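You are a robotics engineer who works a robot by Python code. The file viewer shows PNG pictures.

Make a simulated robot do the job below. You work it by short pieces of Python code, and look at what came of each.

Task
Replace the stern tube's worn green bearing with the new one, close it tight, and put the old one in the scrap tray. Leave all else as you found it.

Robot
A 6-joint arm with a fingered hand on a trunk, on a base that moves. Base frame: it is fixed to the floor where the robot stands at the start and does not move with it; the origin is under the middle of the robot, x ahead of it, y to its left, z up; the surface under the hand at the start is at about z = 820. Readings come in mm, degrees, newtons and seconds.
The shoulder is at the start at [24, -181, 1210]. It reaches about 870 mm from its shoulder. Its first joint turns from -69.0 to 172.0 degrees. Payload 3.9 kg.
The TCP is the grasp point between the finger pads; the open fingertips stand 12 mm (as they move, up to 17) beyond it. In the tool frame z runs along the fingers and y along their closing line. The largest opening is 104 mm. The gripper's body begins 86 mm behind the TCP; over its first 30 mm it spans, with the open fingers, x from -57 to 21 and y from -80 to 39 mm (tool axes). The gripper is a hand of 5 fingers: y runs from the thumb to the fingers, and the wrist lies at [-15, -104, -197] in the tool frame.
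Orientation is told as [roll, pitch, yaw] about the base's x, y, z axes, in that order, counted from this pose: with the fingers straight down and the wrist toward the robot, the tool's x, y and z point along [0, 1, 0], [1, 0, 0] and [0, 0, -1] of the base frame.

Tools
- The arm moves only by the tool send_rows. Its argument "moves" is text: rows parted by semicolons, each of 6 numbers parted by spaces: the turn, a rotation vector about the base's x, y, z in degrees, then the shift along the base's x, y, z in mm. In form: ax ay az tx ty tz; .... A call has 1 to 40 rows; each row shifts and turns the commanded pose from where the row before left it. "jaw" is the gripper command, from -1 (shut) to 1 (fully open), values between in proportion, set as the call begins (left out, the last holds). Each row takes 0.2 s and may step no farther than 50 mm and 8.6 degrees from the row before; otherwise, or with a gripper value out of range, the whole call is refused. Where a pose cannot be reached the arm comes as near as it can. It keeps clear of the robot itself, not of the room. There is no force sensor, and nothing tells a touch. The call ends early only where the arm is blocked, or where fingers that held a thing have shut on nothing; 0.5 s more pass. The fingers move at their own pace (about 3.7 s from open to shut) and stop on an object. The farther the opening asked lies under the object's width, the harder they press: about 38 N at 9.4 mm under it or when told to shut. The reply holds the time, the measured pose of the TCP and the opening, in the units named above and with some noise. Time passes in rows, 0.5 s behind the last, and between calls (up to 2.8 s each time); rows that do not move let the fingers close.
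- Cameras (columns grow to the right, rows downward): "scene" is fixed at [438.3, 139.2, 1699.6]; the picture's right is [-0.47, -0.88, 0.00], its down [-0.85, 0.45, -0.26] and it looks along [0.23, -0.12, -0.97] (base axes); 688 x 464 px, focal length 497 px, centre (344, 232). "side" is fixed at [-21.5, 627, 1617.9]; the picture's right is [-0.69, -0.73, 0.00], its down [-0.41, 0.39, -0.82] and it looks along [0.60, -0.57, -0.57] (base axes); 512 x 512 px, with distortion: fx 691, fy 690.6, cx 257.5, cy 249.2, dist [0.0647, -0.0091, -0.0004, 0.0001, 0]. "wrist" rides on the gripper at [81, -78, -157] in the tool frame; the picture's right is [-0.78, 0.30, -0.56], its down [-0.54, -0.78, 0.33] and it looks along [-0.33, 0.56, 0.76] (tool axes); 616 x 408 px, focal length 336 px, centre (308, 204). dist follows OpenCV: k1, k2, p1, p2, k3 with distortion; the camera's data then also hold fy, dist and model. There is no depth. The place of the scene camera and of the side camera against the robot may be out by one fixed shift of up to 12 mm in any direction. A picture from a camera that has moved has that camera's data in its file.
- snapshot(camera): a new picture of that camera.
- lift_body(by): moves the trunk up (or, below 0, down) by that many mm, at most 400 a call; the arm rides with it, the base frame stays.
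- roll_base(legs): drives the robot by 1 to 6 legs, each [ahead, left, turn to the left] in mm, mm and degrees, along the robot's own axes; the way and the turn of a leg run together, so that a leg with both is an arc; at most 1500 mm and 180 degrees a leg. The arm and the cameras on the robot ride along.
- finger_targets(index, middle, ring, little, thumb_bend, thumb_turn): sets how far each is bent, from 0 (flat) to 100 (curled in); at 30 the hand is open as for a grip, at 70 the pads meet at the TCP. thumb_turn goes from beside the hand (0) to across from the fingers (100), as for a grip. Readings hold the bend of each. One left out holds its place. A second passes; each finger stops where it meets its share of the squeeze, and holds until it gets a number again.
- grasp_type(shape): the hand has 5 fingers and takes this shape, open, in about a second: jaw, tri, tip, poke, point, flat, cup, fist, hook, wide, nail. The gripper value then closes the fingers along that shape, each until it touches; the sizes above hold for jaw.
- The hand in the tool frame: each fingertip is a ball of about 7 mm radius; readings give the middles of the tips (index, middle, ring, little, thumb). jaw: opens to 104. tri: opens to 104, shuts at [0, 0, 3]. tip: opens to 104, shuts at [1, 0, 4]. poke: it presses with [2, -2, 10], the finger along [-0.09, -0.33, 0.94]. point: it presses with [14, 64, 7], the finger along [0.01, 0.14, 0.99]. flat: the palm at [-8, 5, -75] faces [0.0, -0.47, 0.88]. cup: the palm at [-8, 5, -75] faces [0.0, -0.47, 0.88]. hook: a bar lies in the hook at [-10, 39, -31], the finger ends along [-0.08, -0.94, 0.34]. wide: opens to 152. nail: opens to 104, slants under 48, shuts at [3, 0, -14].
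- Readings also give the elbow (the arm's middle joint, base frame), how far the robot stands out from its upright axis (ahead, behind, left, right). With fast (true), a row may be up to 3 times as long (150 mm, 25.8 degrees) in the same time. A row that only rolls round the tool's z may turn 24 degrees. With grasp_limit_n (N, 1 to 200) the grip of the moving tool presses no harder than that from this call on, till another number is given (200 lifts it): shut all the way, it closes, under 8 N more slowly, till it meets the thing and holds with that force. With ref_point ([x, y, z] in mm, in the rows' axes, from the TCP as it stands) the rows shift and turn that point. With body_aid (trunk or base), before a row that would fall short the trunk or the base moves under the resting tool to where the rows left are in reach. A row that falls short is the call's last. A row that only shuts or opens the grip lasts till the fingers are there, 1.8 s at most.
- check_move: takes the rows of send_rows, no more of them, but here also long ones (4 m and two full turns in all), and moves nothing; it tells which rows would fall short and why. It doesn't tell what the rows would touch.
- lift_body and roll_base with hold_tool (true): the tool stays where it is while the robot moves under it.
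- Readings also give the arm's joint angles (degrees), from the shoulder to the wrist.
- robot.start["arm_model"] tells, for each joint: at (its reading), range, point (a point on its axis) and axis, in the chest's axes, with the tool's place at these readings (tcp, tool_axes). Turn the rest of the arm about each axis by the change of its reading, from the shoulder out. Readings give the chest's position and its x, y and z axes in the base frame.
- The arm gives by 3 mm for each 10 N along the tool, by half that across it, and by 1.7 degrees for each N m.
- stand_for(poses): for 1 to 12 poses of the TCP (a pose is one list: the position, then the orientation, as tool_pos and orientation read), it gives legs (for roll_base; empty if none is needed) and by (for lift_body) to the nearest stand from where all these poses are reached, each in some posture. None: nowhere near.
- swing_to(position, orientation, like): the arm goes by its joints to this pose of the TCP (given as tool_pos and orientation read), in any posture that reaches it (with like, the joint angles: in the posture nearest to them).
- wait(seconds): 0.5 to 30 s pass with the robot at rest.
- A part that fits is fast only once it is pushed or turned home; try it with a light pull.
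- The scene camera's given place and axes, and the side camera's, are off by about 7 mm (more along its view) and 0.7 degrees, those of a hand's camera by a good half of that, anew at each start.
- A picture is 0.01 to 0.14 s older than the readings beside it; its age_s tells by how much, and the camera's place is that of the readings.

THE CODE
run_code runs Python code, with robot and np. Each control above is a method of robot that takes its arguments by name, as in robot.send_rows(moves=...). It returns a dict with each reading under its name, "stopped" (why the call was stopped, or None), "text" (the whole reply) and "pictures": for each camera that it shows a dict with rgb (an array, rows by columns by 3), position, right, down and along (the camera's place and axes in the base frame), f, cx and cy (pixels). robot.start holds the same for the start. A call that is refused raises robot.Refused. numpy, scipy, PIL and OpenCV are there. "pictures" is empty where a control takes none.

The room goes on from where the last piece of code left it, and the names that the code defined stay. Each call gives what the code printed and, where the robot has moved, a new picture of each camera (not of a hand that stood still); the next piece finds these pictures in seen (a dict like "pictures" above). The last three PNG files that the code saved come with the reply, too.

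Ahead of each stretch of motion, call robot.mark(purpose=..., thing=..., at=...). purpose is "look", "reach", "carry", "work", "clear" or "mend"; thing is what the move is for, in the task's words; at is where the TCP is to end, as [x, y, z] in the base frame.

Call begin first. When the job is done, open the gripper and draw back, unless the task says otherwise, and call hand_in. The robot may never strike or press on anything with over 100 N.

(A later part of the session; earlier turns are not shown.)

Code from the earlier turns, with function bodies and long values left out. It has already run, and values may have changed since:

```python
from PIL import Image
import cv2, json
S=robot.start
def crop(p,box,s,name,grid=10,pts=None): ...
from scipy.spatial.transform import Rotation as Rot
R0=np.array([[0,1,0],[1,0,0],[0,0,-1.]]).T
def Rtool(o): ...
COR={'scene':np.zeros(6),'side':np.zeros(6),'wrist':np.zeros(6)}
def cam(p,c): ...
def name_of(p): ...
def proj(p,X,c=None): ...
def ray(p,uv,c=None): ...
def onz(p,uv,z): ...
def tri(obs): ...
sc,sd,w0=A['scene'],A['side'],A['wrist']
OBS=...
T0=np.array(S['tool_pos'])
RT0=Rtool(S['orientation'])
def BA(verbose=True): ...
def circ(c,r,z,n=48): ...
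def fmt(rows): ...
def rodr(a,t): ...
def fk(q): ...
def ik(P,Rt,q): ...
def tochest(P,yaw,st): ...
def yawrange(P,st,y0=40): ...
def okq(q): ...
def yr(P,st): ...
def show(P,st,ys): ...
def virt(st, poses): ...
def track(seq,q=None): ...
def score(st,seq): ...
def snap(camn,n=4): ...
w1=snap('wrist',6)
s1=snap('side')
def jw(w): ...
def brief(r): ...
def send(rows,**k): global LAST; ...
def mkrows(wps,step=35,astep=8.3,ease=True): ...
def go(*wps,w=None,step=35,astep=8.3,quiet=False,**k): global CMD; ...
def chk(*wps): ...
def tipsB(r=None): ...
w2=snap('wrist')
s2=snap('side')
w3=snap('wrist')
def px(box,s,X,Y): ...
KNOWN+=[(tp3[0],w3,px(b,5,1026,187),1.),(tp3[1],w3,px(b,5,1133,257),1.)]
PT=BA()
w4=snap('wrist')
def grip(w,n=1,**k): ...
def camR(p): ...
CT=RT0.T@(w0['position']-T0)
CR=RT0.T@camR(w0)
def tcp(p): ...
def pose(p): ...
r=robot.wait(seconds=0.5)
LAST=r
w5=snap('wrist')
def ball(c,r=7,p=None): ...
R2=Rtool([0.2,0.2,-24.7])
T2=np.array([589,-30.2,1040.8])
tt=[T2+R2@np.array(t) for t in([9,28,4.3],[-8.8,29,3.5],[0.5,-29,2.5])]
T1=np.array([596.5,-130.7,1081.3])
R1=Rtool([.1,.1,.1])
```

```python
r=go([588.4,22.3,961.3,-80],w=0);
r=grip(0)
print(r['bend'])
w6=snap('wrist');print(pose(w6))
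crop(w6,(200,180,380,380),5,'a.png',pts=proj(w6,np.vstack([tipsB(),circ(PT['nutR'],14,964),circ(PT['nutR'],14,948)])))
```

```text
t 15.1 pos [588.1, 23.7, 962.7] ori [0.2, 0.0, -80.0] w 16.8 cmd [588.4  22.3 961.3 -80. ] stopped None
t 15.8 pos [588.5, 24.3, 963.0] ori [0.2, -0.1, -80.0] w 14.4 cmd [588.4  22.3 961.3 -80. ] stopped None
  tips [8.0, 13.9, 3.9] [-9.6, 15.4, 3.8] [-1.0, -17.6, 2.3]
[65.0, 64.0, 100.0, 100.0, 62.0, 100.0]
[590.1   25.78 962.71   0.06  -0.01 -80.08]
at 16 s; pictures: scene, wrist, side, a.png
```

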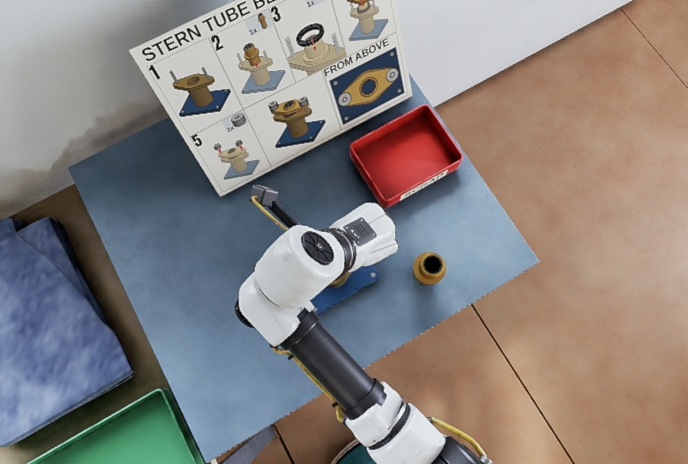

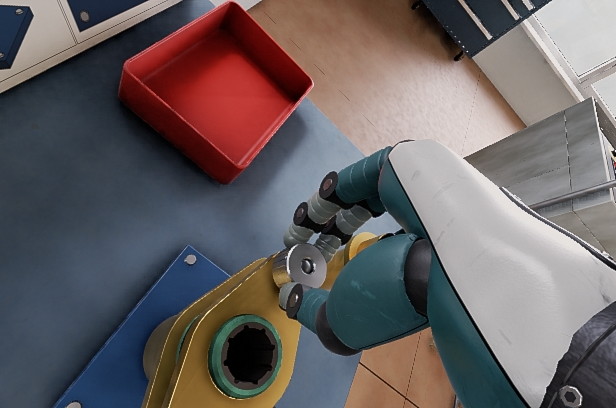

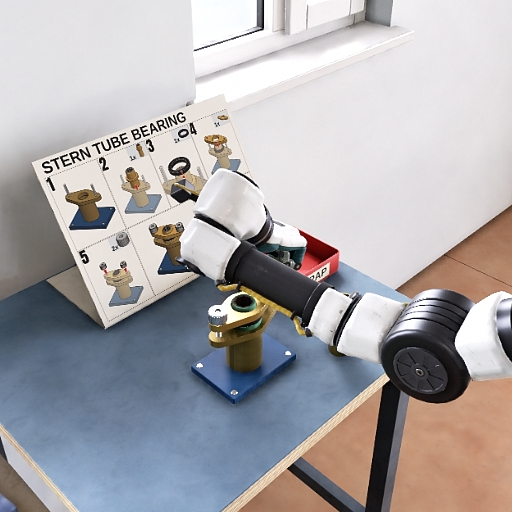

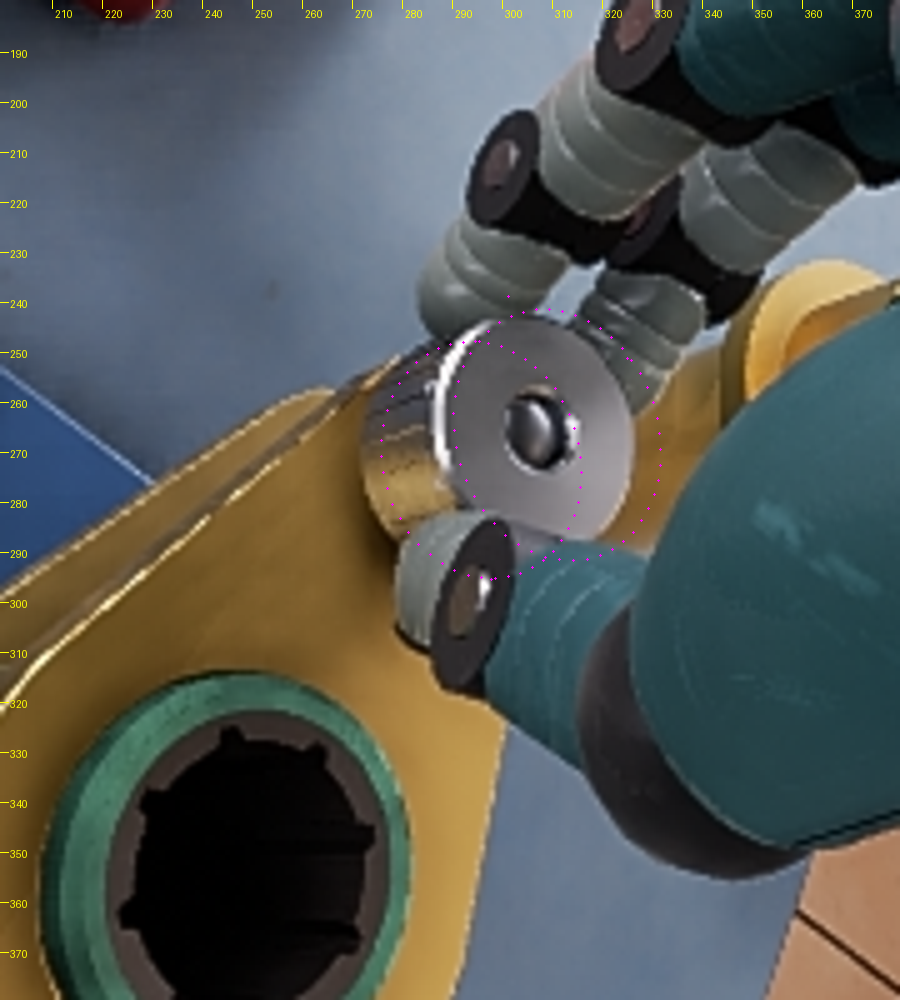

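```python
CT=np.array([81.3,-78.0,-156.7])
def setpose(p,t,R):
    p=dict(p);Rc=R@CR;p['position']=t+R@CT;p['right'],p['down'],p['along']=Rc.T;return p
def wsnap(n=3,r=None):
    r=r or LAST
    p=snap('wrist',n);t,R=tcp(p)
    t=.2*t+.8*np.array(r['tool_pos']);R=Rot.from_matrix([R,Rtool(r['orientation'])]).mean().as_matrix()
    return setpose(p,t,R)
for p,t,o in((w1,[596.5,-130.7,1081.3],[.1,.1,.1]),(w2,[589.0,-30.2,1040.8],[0.2,0.2,-24.7]),(w3,[585.2,26.2,1001.8],[.1,-.1,-80]),(w5,[587.7,24.75,965.3],[.35,.1,-80]),(w6,[588.3,24.0,962.85],[.2,-.05,-80])):
    t_,R_=tcp(p);p.update(setpose(p,.2*t_+.8*np.array(t),Rot.from_matrix([R_,Rtool(o)]).mean().as_matrix()))
robot.mark(purpose='work',thing='right knurled nut: unscrew',at=[588,24,965])
go([588.4,22.5,961.9,10]);w7=wsnap();print(LAST['fingertips'])
go([588.4,22.7,962.5,100]);w8=wsnap();print(LAST['fingertips'])
s8=snap('side')
def sheet(ps,box,s,name,ptsf=None):
    ims=[crop(p,box,s,'tmp.jpg',pts=None if ptsf is None else ptsf(p)) for p in ps]
    W=Image.new('RGB',(sum(i.width for i in ims),ims[0].height));x=0
    for i in ims:W.paste(i,(x,0));x+=i.width
    W.save(name)
sheet([w6,w7,w8],(262,225,345,315),6,'a.png',lambda p:proj(p,np.vstack([circ([588,24],13.5,964),circ([588,24],13.5,948)])))
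crop(s8,(195,235,310,350),8,'b.png')
```

```text
t 18.6 pos [592.4, 18.7, 965.7] ori [-0.3, -0.5, 10.0] w 6.2 cmd [588.4  22.5 961.9  10. ] stopped None
[[8.7, 12.7, 4.0], [-9.0, 8.3, 2.5], [-25.6, -3.7, -65.7], [-36.7, -4.7, -70.1], [-10.6, 4.2, -4.9]]
t 21.3 pos [585.3, 32.7, 965.1] ori [0.5, -0.8, 100.2] w 0.2 cmd [588.4  22.7 962.5 100. ] stopped None
[[9.9, 4.2, 3.6], [-8.2, 6.9, 5.1], [-24.9, -3.9, -66.3], [-36.8, -5.3, -70.7], [1.1, 15.0, -7.1]]
at 21 s; pictures: scene, wrist, side, a.png, b.png
```

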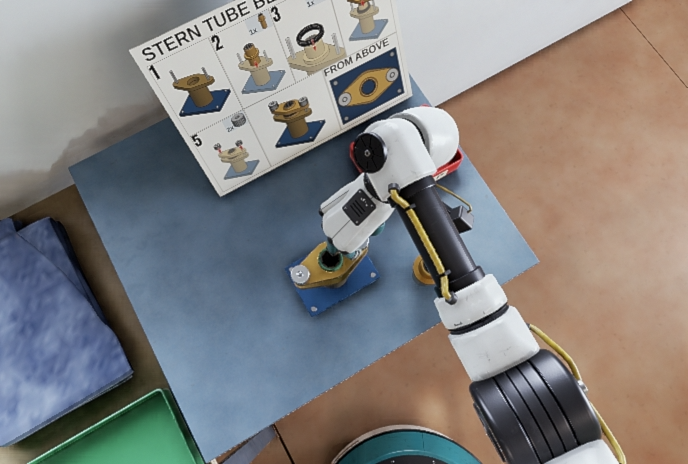

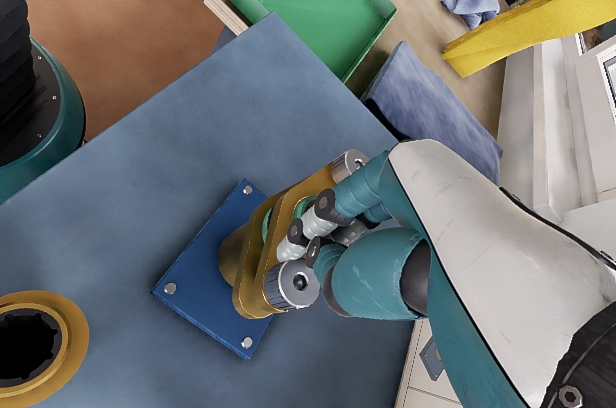

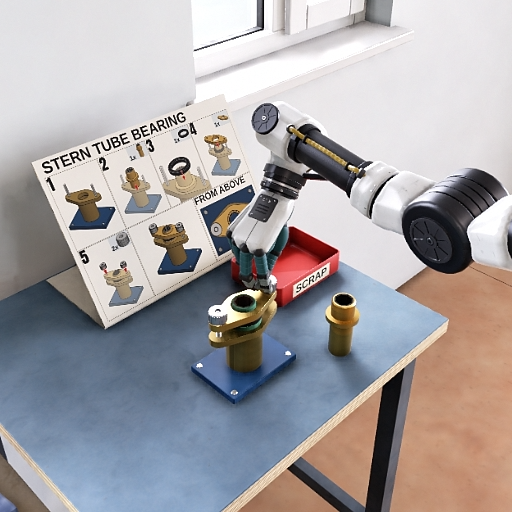

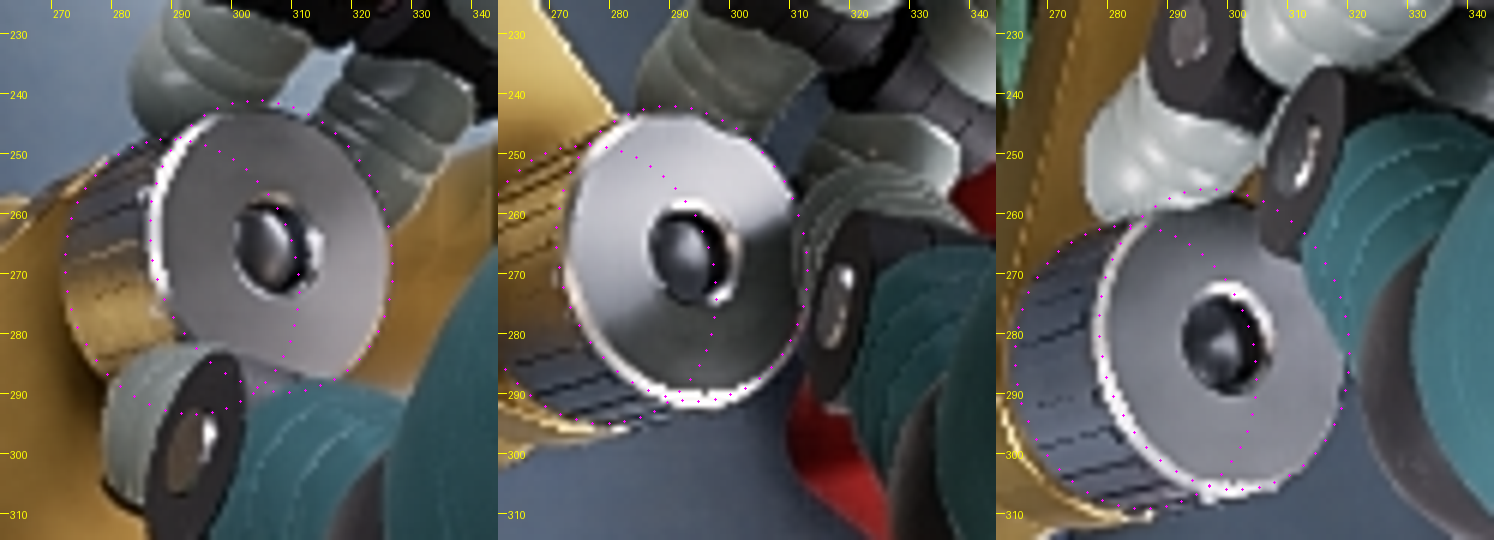

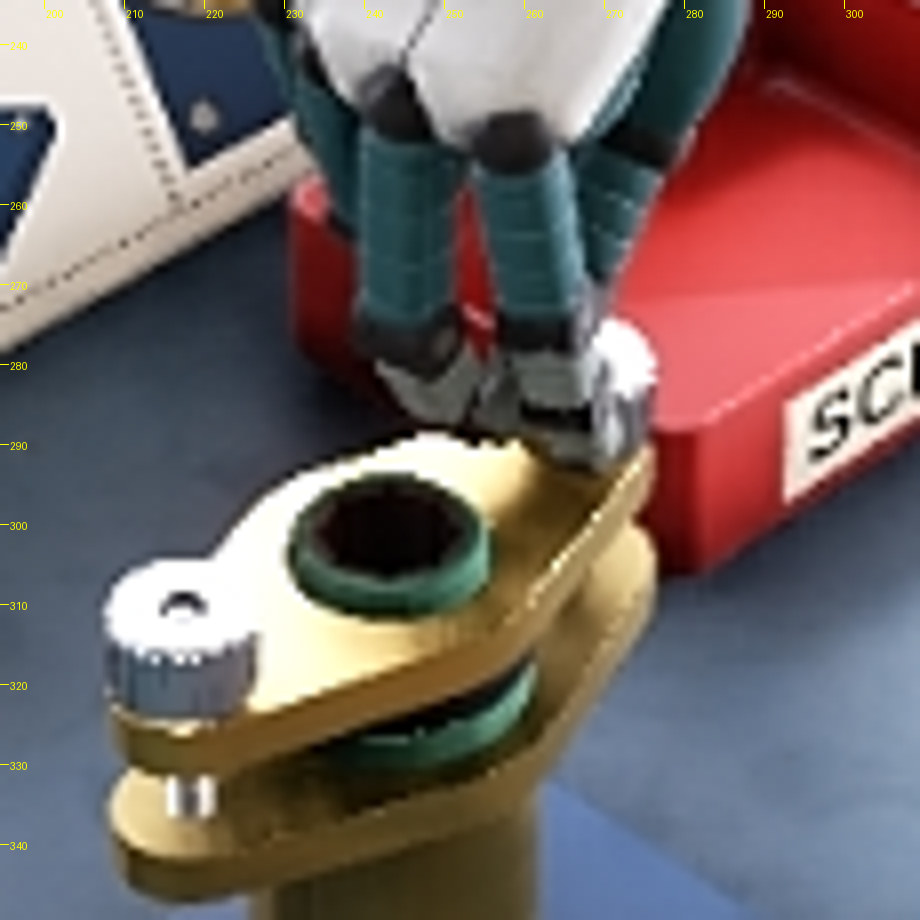

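```python
robot.mark(purpose='mend',thing='right knurled nut: free the thumb',at=[588,24,978])
r=go([588.4,22.7,963.5,100],[588.4,22.7,976,100,5],w=42)
print(r['fingertips'],r['bend'])
w9=wsnap()
crop(w9,(130,130,400,380),4.5,'a.png',pts=proj(w9,np.vstack([list(PT.values()),tipsB(),circ([588,24],13.5,964),circ([588,24],13.5,948)])))
```

```text
t 23.5 pos [587.6, 22.6, 979.4] ori [0.3, -0.2, 99.9] w 41.8 cmd [588.4  22.7 976.  100. ] stopped None
[[7.7, 27.4, 3.2], [-7.5, 28.5, 4.4], [-25.4, -6.9, -55.8], [-36.5, -9.0, -62.5], [-0.3, -28.6, 3.0]] [54.0, 54.0, 95.0, 96.0, 55.0, 100.0]
at 23 s; pictures: scene, wrist, side, a.png
```

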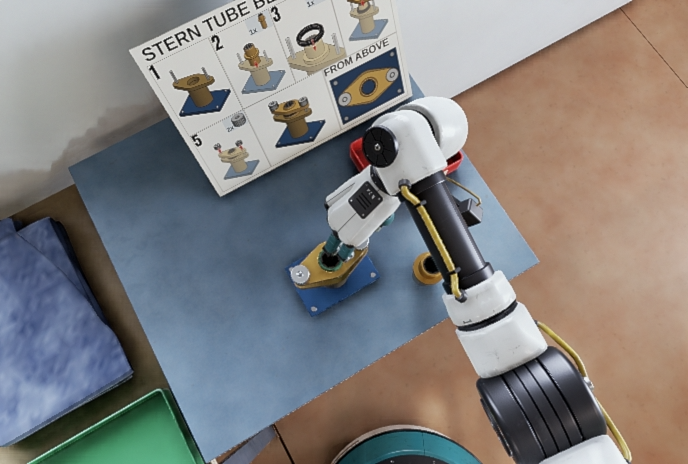

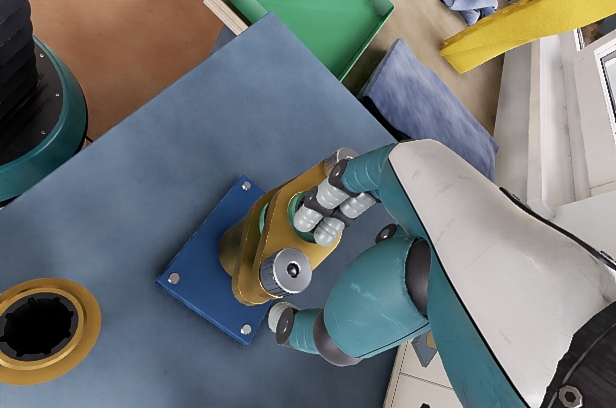

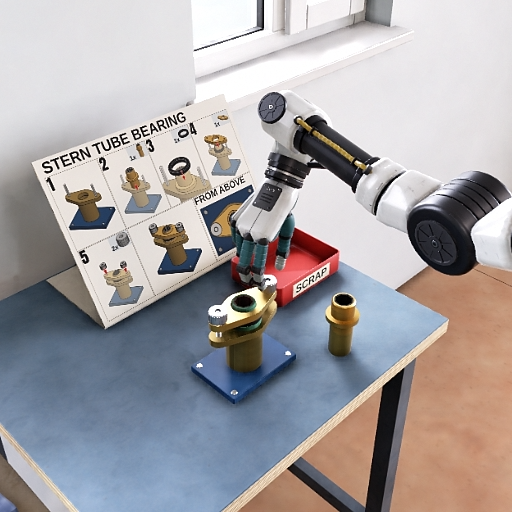

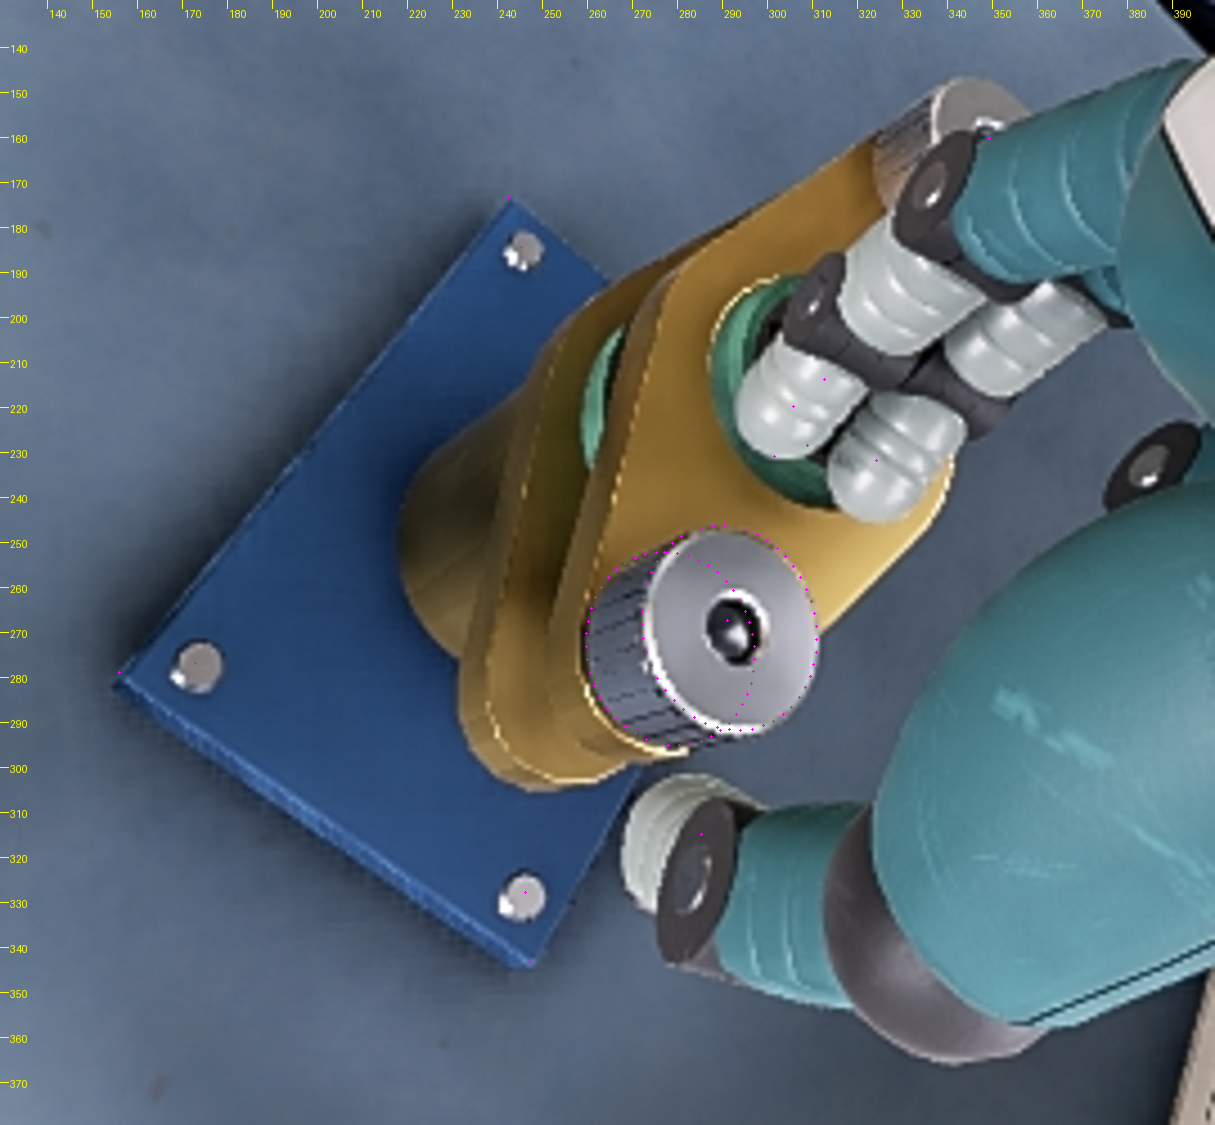

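```python
b=(130,130)
for k,XY in dict(sNL=(525,248),sNR=(200,665),sFR=(525,895),cNL=(512,199),cNR=(122,678),cFR=(534,962)).items(): OBS[k].append((w9,px(b,4.5,*XY)))
OBS['nutR'].append((w5,px((200,180),5,526,433)))
OBS['new'].append((w9,(39.5,325.5)))
KNOWN=KNOWN[:3]+[(tcp(w3)[0]+tcp(w3)[1]@np.array([9.4,31.4,4.4]),w3,px((100,180),5,1026,187),1.),(tcp(w3)[0]+tcp(w3)[1]@np.array([-8.6,31,4.5]),w3,px((100,180),5,1133,257),1.)]
PT=BA()
s9=snap('side',6)
sheet([sd,s9],(250,265,285,305),18,'a.png')
sheet([w5,w9],(255,235,330,305),9,'b.png',lambda p:proj(p,np.vstack([circ(PT['nutR'],13.5,PT['nutR'][2])])))
crop(w9,(0,270,110,390),7,'c.png',pts=proj(w9,np.vstack([circ(PT['new'],15,PT['new'][2]),[PT['new']]])))
```

```text
{'scene': array([ 3.75, -4.98,  1.36, -0.37,  0.23,  0.42]), 'side': array([ 2.81, -1.76, 13.85, -0.23, -0.07, -0.2 ]), 'wrist': array([ 1.09, -1.45,  2.28, -0.4 , -0.15, -0.25])} 14.233391000102852
nutR [587.8   24.53 965.03] [0.35 0.35 0.89] [[-0.1, -0.3], [-0.1, -0.1], [0.5, -0.2], [-0.4, 0.9], [-0.5, 0.1], [0.3, -0.2], [-0.0, 0.4]]
nutL [584.53 128.48 965.37] [1.06 0.9  1.8 ] [[-0.1, -0.0], [0.1, 0.0]]
old [586.52  76.27 951.7 ] [0.44 0.44 1.25] [[0.2, -0.1], [-0.0, -0.1], [-0.4, 0.2], [-0.2, -0.1]]
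sNR [548.42  14.87 833.82] [0.44 0.43 1.46] [[-0.1, -0.3], [0.1, -0.0], [-0.8, 0.6], [0.3, -0.2], [-0.2, -0.3], [-0.0, 0.3]]
sNL [544.74 134.44 833.53] [0.74 0.78 1.57] [[-0.0, 0.0], [0.0, 0.0], [0.1, 0.1]]
cNR [539.05   5.77 832.29] [0.43 0.43 1.47] [[-0.1, -0.2], [0.1, -0.0], [0.3, 0.7], [-0.0, 0.2], [-0.5, -0.3], [0.4, -0.4]]
cNL [534.98 143.55 831.89] [0.76 0.81 1.57] [[0.2, 0.0], [-0.1, -0.0], [0.0, -0.0]]
cFL [632.15 147.77 832.35] [1.2  1.03 2.15] [[-0.2, -0.1], [0.2, 0.0]]
cFR [637.17   8.3  833.03] [0.59 0.47 1.83] [[-0.5, 0.4], [0.6, -0.5], [-0.1, 0.5], [-0.2, 0.4], [0.4, -0.4], [0.1, 0.3]]
new [506.   -63.13 925.69] [0.4 0.4 1.5] [[0.1, 0.1], [-0.1, 0.0], [1.5, -0.6], [-0.5, 0.2], [-0.3, -0.8]]
lab_bl [645.32 -96.64 829.27] [0.86 0.79 2.03] [[-0.0, 0.0], [0.1, -0.0], [-0.1, -0.2], [0.1, 0.3], [-0.3, -0.3]]
lab_tr [ 648.3  -195.17  858.51] [1.12 1.42 2.39] [[0.5, 0.1], [-0.2, 0.1], [0.2, -0.2], [-0.6, 0.1], [0.2, -0.5]]
cardTR [ 878.03 -211.44  921.67] [2.26 1.62 2.35] [[0.2, 0.1], [-0.2, 0.1], [0.7, -0.2], [-0.1, 0.2], [-0.5, -0.1]]
cardTL [874.11 -74.69 921.76] [1.78 0.98 1.91] [[-0.3, -0.0], [-0.1, -0.1], [0.2, -0.2], [-0.3, 0.5], [0.5, 0.4]]
cardBL [826.58 -75.68 837.15] [1.71 0.99 2.3 ] [[-0.0, 0.1], [0.1, 0.1], [0.3, -0.1], [0.1, 0.1], [-0.3, -0.5]]
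sFR [627.97  17.61 834.05] [0.58 0.5  1.83] [[0.2, 0.0], [-0.3, 0.5], [-0.1, -0.0], [0.4, 0.0]]
sFL [624.83 137.13 834.52] [0.65 0.57 1.69] [[-0.2, -0.1], [-0.1, -0.1], [0.3, 0.2]]
at 23 s; pictures: a.png, b.png, c.png
```

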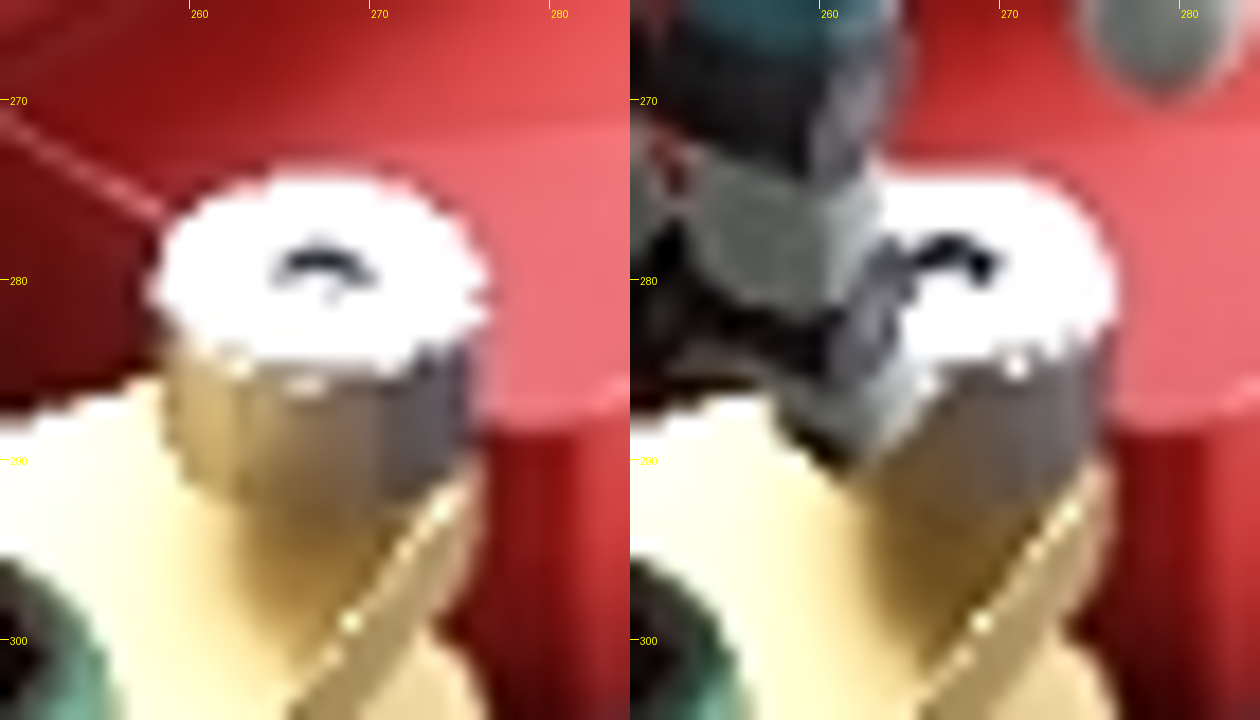

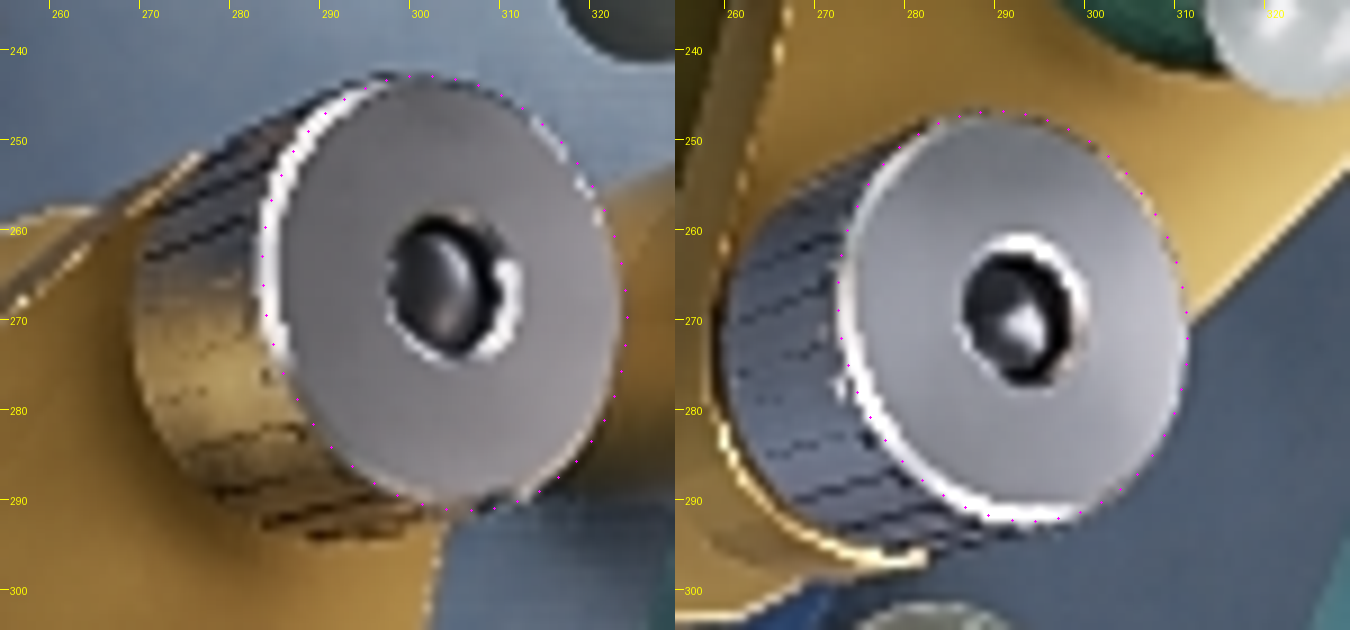

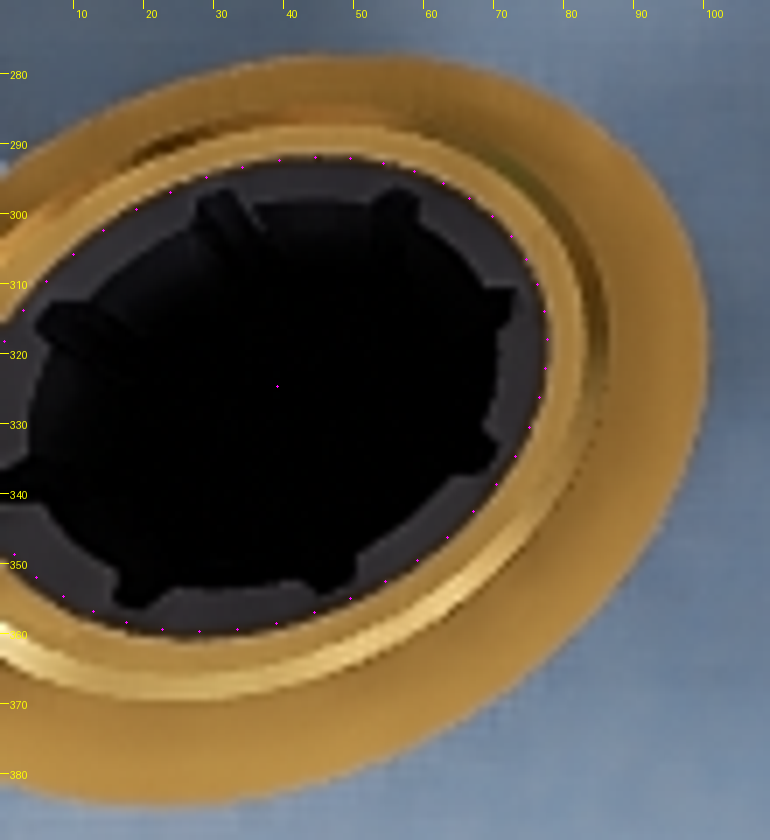

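```python
NR=np.array([587.8,24.5]);NL=np.array([584.7,128.4]);CC=(NR+NL)/2
robot.mark(purpose='work',thing='right knurled nut: unscrew',at=[588,24,965])
r=go([588.4,22.7,976,-80],astep=15,w=37)
r=go([588.6,23.0,962,-80],step=7)
wa=wsnap()
r=grip(0,grasp_limit_n=10)
wb=wsnap()
r=go([588.6,23.3,962.2,-35]);print(r['fingertips'])
wc=wsnap()
def nutpts(c,z): return lambda p:proj(p,np.vstack([circ(c,13.5,z),circ(c,13.5,z-16)[::2]]))
sheet([wa,wb,wc],(262,225,345,315),6,'a.png',nutpts(NR,965))
```

```text
t 26.5 pos [587.9, 24.2, 979.2] ori [0.2, 0.0, -80.2] w 37.0 cmd [588.4  22.7 976.  -80. ] stopped None
t 27.9 pos [586.5, 23.6, 965.0] ori [0.2, 0.1, -80.2] w 37.0 cmd [588.6  23.  962.  -80. ] stopped None
t 29.5 pos [586.9, 23.7, 965.3] ori [0.2, 0.1, -80.2] w 19.5 cmd [588.6  23.  962.  -80. ] stopped None
  tips [7.9, 17.0, 3.9] [-9.9, 15.9, 3.6] [0.1, -19.2, 2.7]
t 31.2 pos [586.4, 23.3, 965.5] ori [0.2, 0.1, -34.8] w 19.2 cmd [588.6  23.3 962.2 -35. ] stopped None
[[9.2, 17.0, 4.6], [-9.9, 15.9, 3.6], [-24.4, -3.8, -65.0], [-37.3, -5.7, -70.4], [-0.4, -18.3, 3.8]]
at 31 s; pictures: scene, wrist, side, a.png
```

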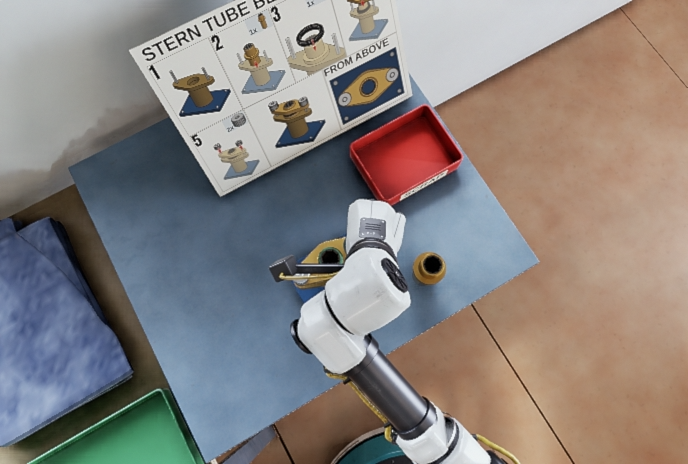

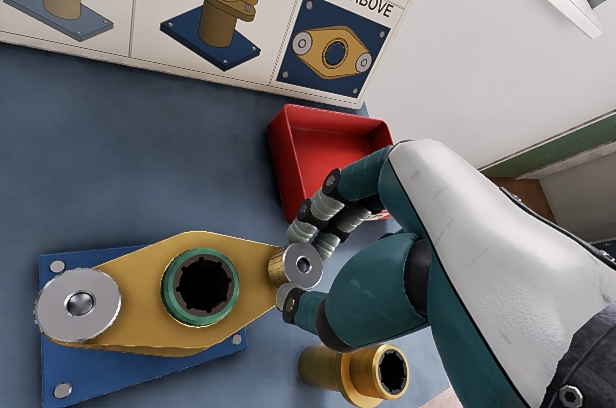

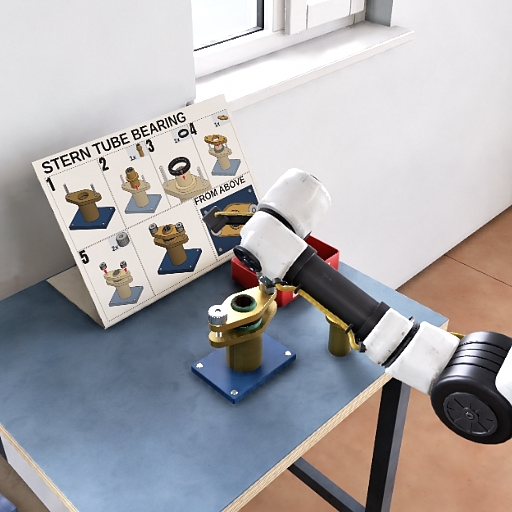

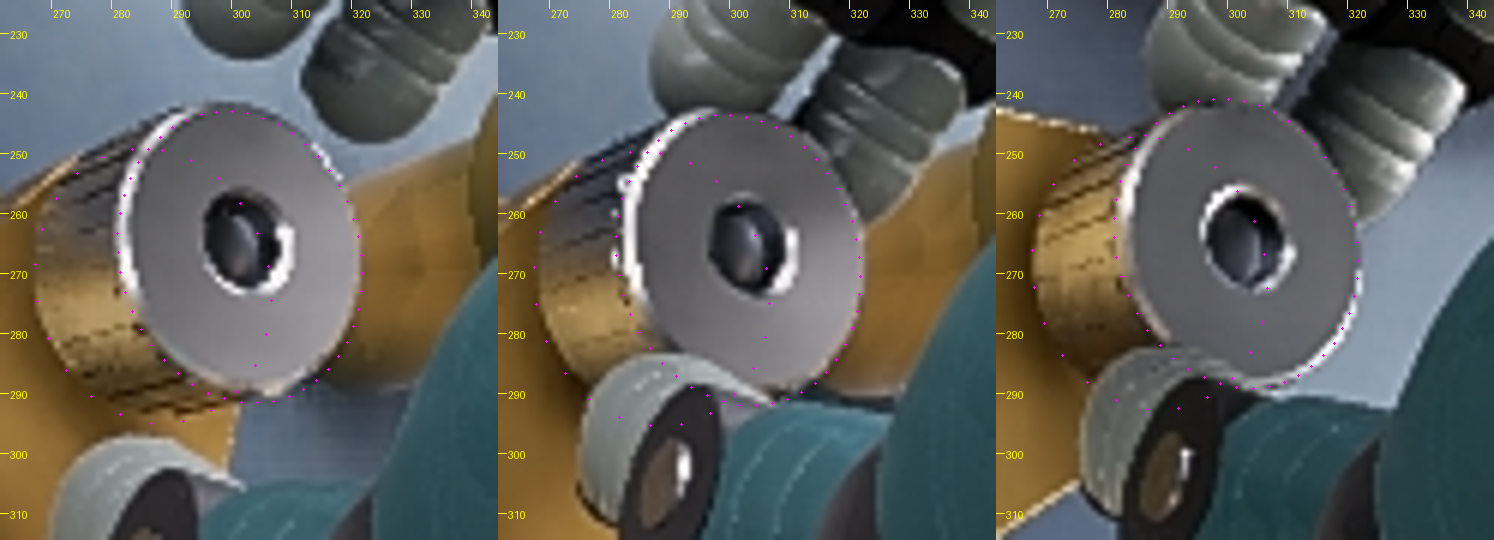

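```python
r=go([589.6,24.3,962.3,-20],[589.6,24.5,962.4,30]);print(r['fingertips'])
wd=wsnap()
assert r['grip_width']>16
r=go([589.3,24.6,962.6,100]);print(r['fingertips'])
we=wsnap();se=snap('side',6)
sheet([wc,wd,we],(262,225,345,315),6,'a.png',nutpts(NR,965))
sheet([sd,se],(250,265,285,305),18,'b.png')
```

```text
t 33.3 pos [588.2, 23.9, 965.9] ori [0.0, 0.2, 30.3] w 19.5 cmd [589.6  24.5 962.4  30. ] stopped None
[[7.5, 15.9, 2.7], [-8.2, 15.6, 4.2], [-24.4, -3.8, -65.0], [-37.3, -5.7, -70.4], [1.0, -19.0, 3.0]]
t 35.9 pos [587.4, 24.7, 965.5] ori [0.3, 0.1, 100.0] w 18.0 cmd [589.3  24.6 962.6 100. ] stopped None
[[8.8, 17.1, 3.3], [-8.2, 15.6, 4.2], [-24.4, -3.8, -65.0], [-37.3, -5.7, -70.4], [0.2, -18.5, 3.9]]
at 36 s; pictures: scene, wrist, side, a.png, b.png
```

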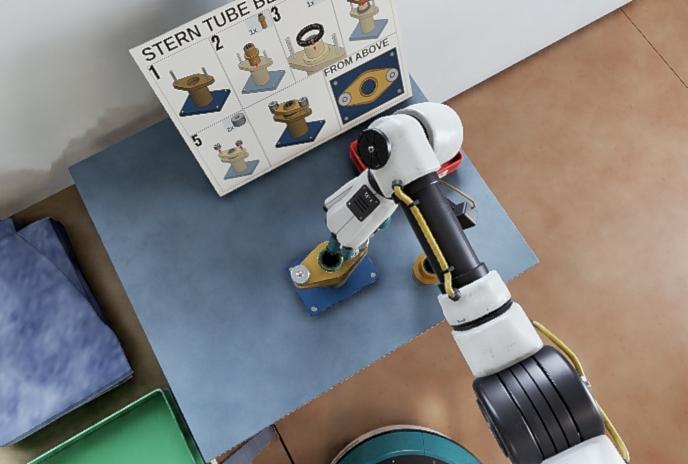

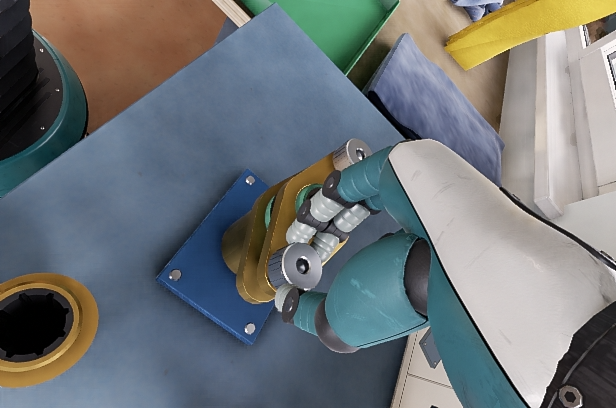

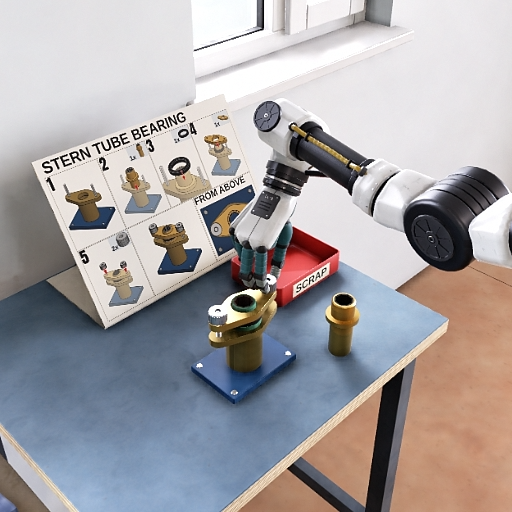

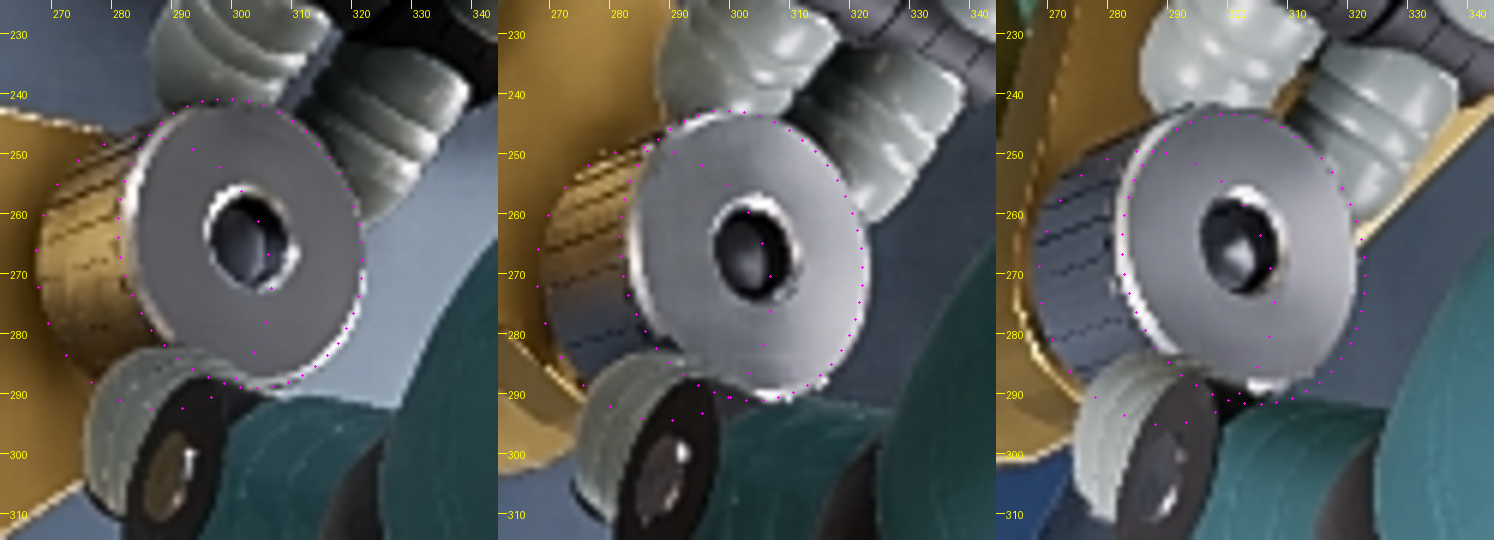

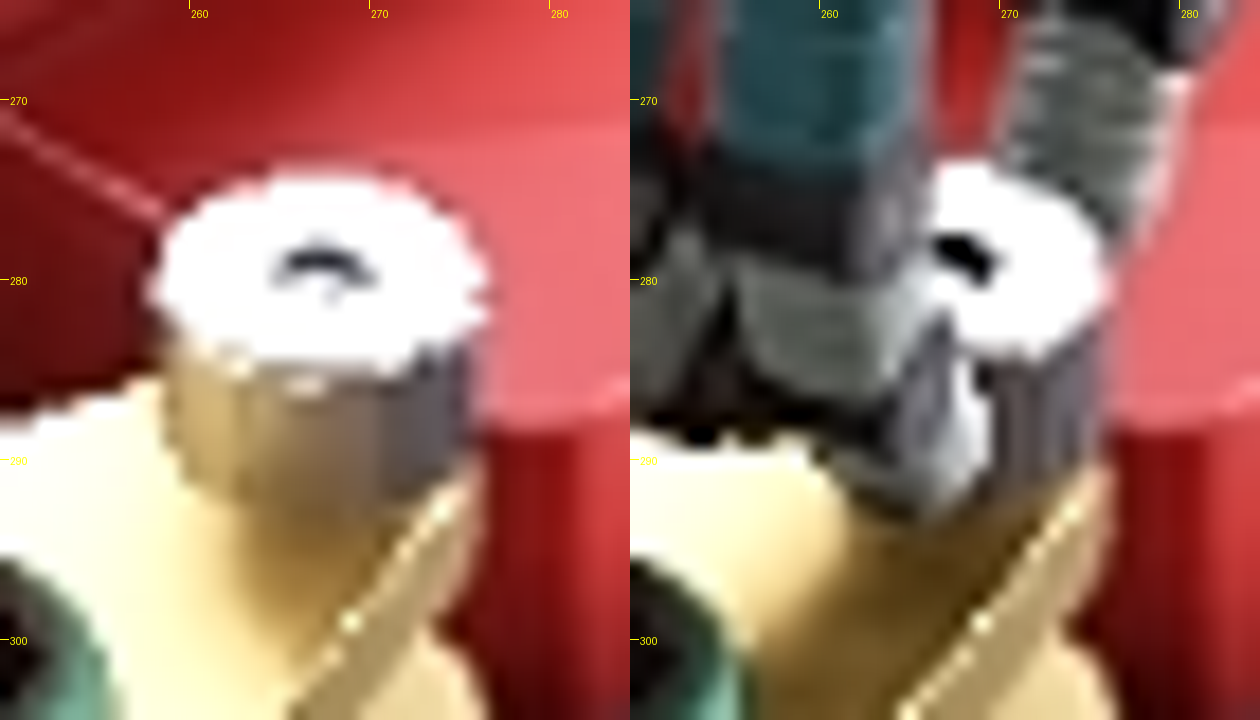

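```python
def gray(p): return cv2.cvtColor(p['rgb'],cv2.COLOR_RGB2GRAY).astype(np.float32)
def match(pa,pb,box,R=14,S_=4):
    x0,y0,x1,y1=box
    a=cv2.resize(pa['rgb'][y0:y1,x0:x1],None,fx=S_,fy=S_,interpolation=cv2.INTER_CUBIC)
    b=cv2.resize(pb['rgb'][y0-R:y1+R,x0-R:x1+R],None,fx=S_,fy=S_,interpolation=cv2.INTER_CUBIC)
    m=cv2.matchTemplate(b,a,cv2.TM_CCOEFF_NORMED);_,v,_,l=cv2.minMaxLoc(m)
    return np.array(l)/S_-R,round(v,2)
def stroke(xy0,xy1,z0,z1,y0=-80,y1=100,F=10,wo=37):
    grip(wo)
    go([*xy0,z0,y0],astep=15)
    r=grip(0,grasp_limit_n=F); assert r['grip_width']>16
    r=go([*xy1,z1,y1]); print('  tips',r['fingertips'][0],r['fingertips'][1],r['fingertips'][4])
    return wsnap()
wf=stroke([589.6,24.0],[589.3,24.6],962.3,965.3)
sf=snap('side',6)
print(match(we,wf,(280,245,320,282)),match(we,wf,(232,270,264,306)))
sheet([we,wf],(232,225,345,315),6,'a.png',nutpts(NR,965))
sheet([se,sf],(250,265,285,305),18,'b.png')
```

```text
t 38.2 pos [587.4, 24.7, 965.0] ori [0.2, 0.2, 99.9] w 35.5 cmd [589.3  24.6 962.6 100. ] stopped None
  tips [9.2, 24.7, 3.7] [-7.9, 25.8, 3.5] [1.6, -26.3, 3.2]
t 41.8 pos [587.7, 24.5, 964.6] ori [0.1, -0.2, -79.8] w 35.5 cmd [589.6  24.  962.3 -80. ] stopped None
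t 43.7 pos [589.0, 24.0, 964.4] ori [0.1, -0.2, -79.8] w 19.9 cmd [589.6  24.  962.3 -80. ] stopped None
  tips [9.1, 16.3, 3.4] [-9.8, 17.0, 3.6] [0.0, -19.3, 3.4]
t 48.5 pos [587.9, 22.7, 965.3] ori [0.3, 0.0, 100.0] w 18.7 cmd [589.3  24.6 965.3 100. ] stopped None
  tips [8.8, 17.2, 4.3] [-8.7, 17.1, 4.2] [0.9, -18.2, 3.5]
(array([ 2.25, -1.25]), 0.91) (array([ 1.75, -0.75]), 0.97)
at 49 s; pictures: scene, wrist, side, a.png, b.png
```

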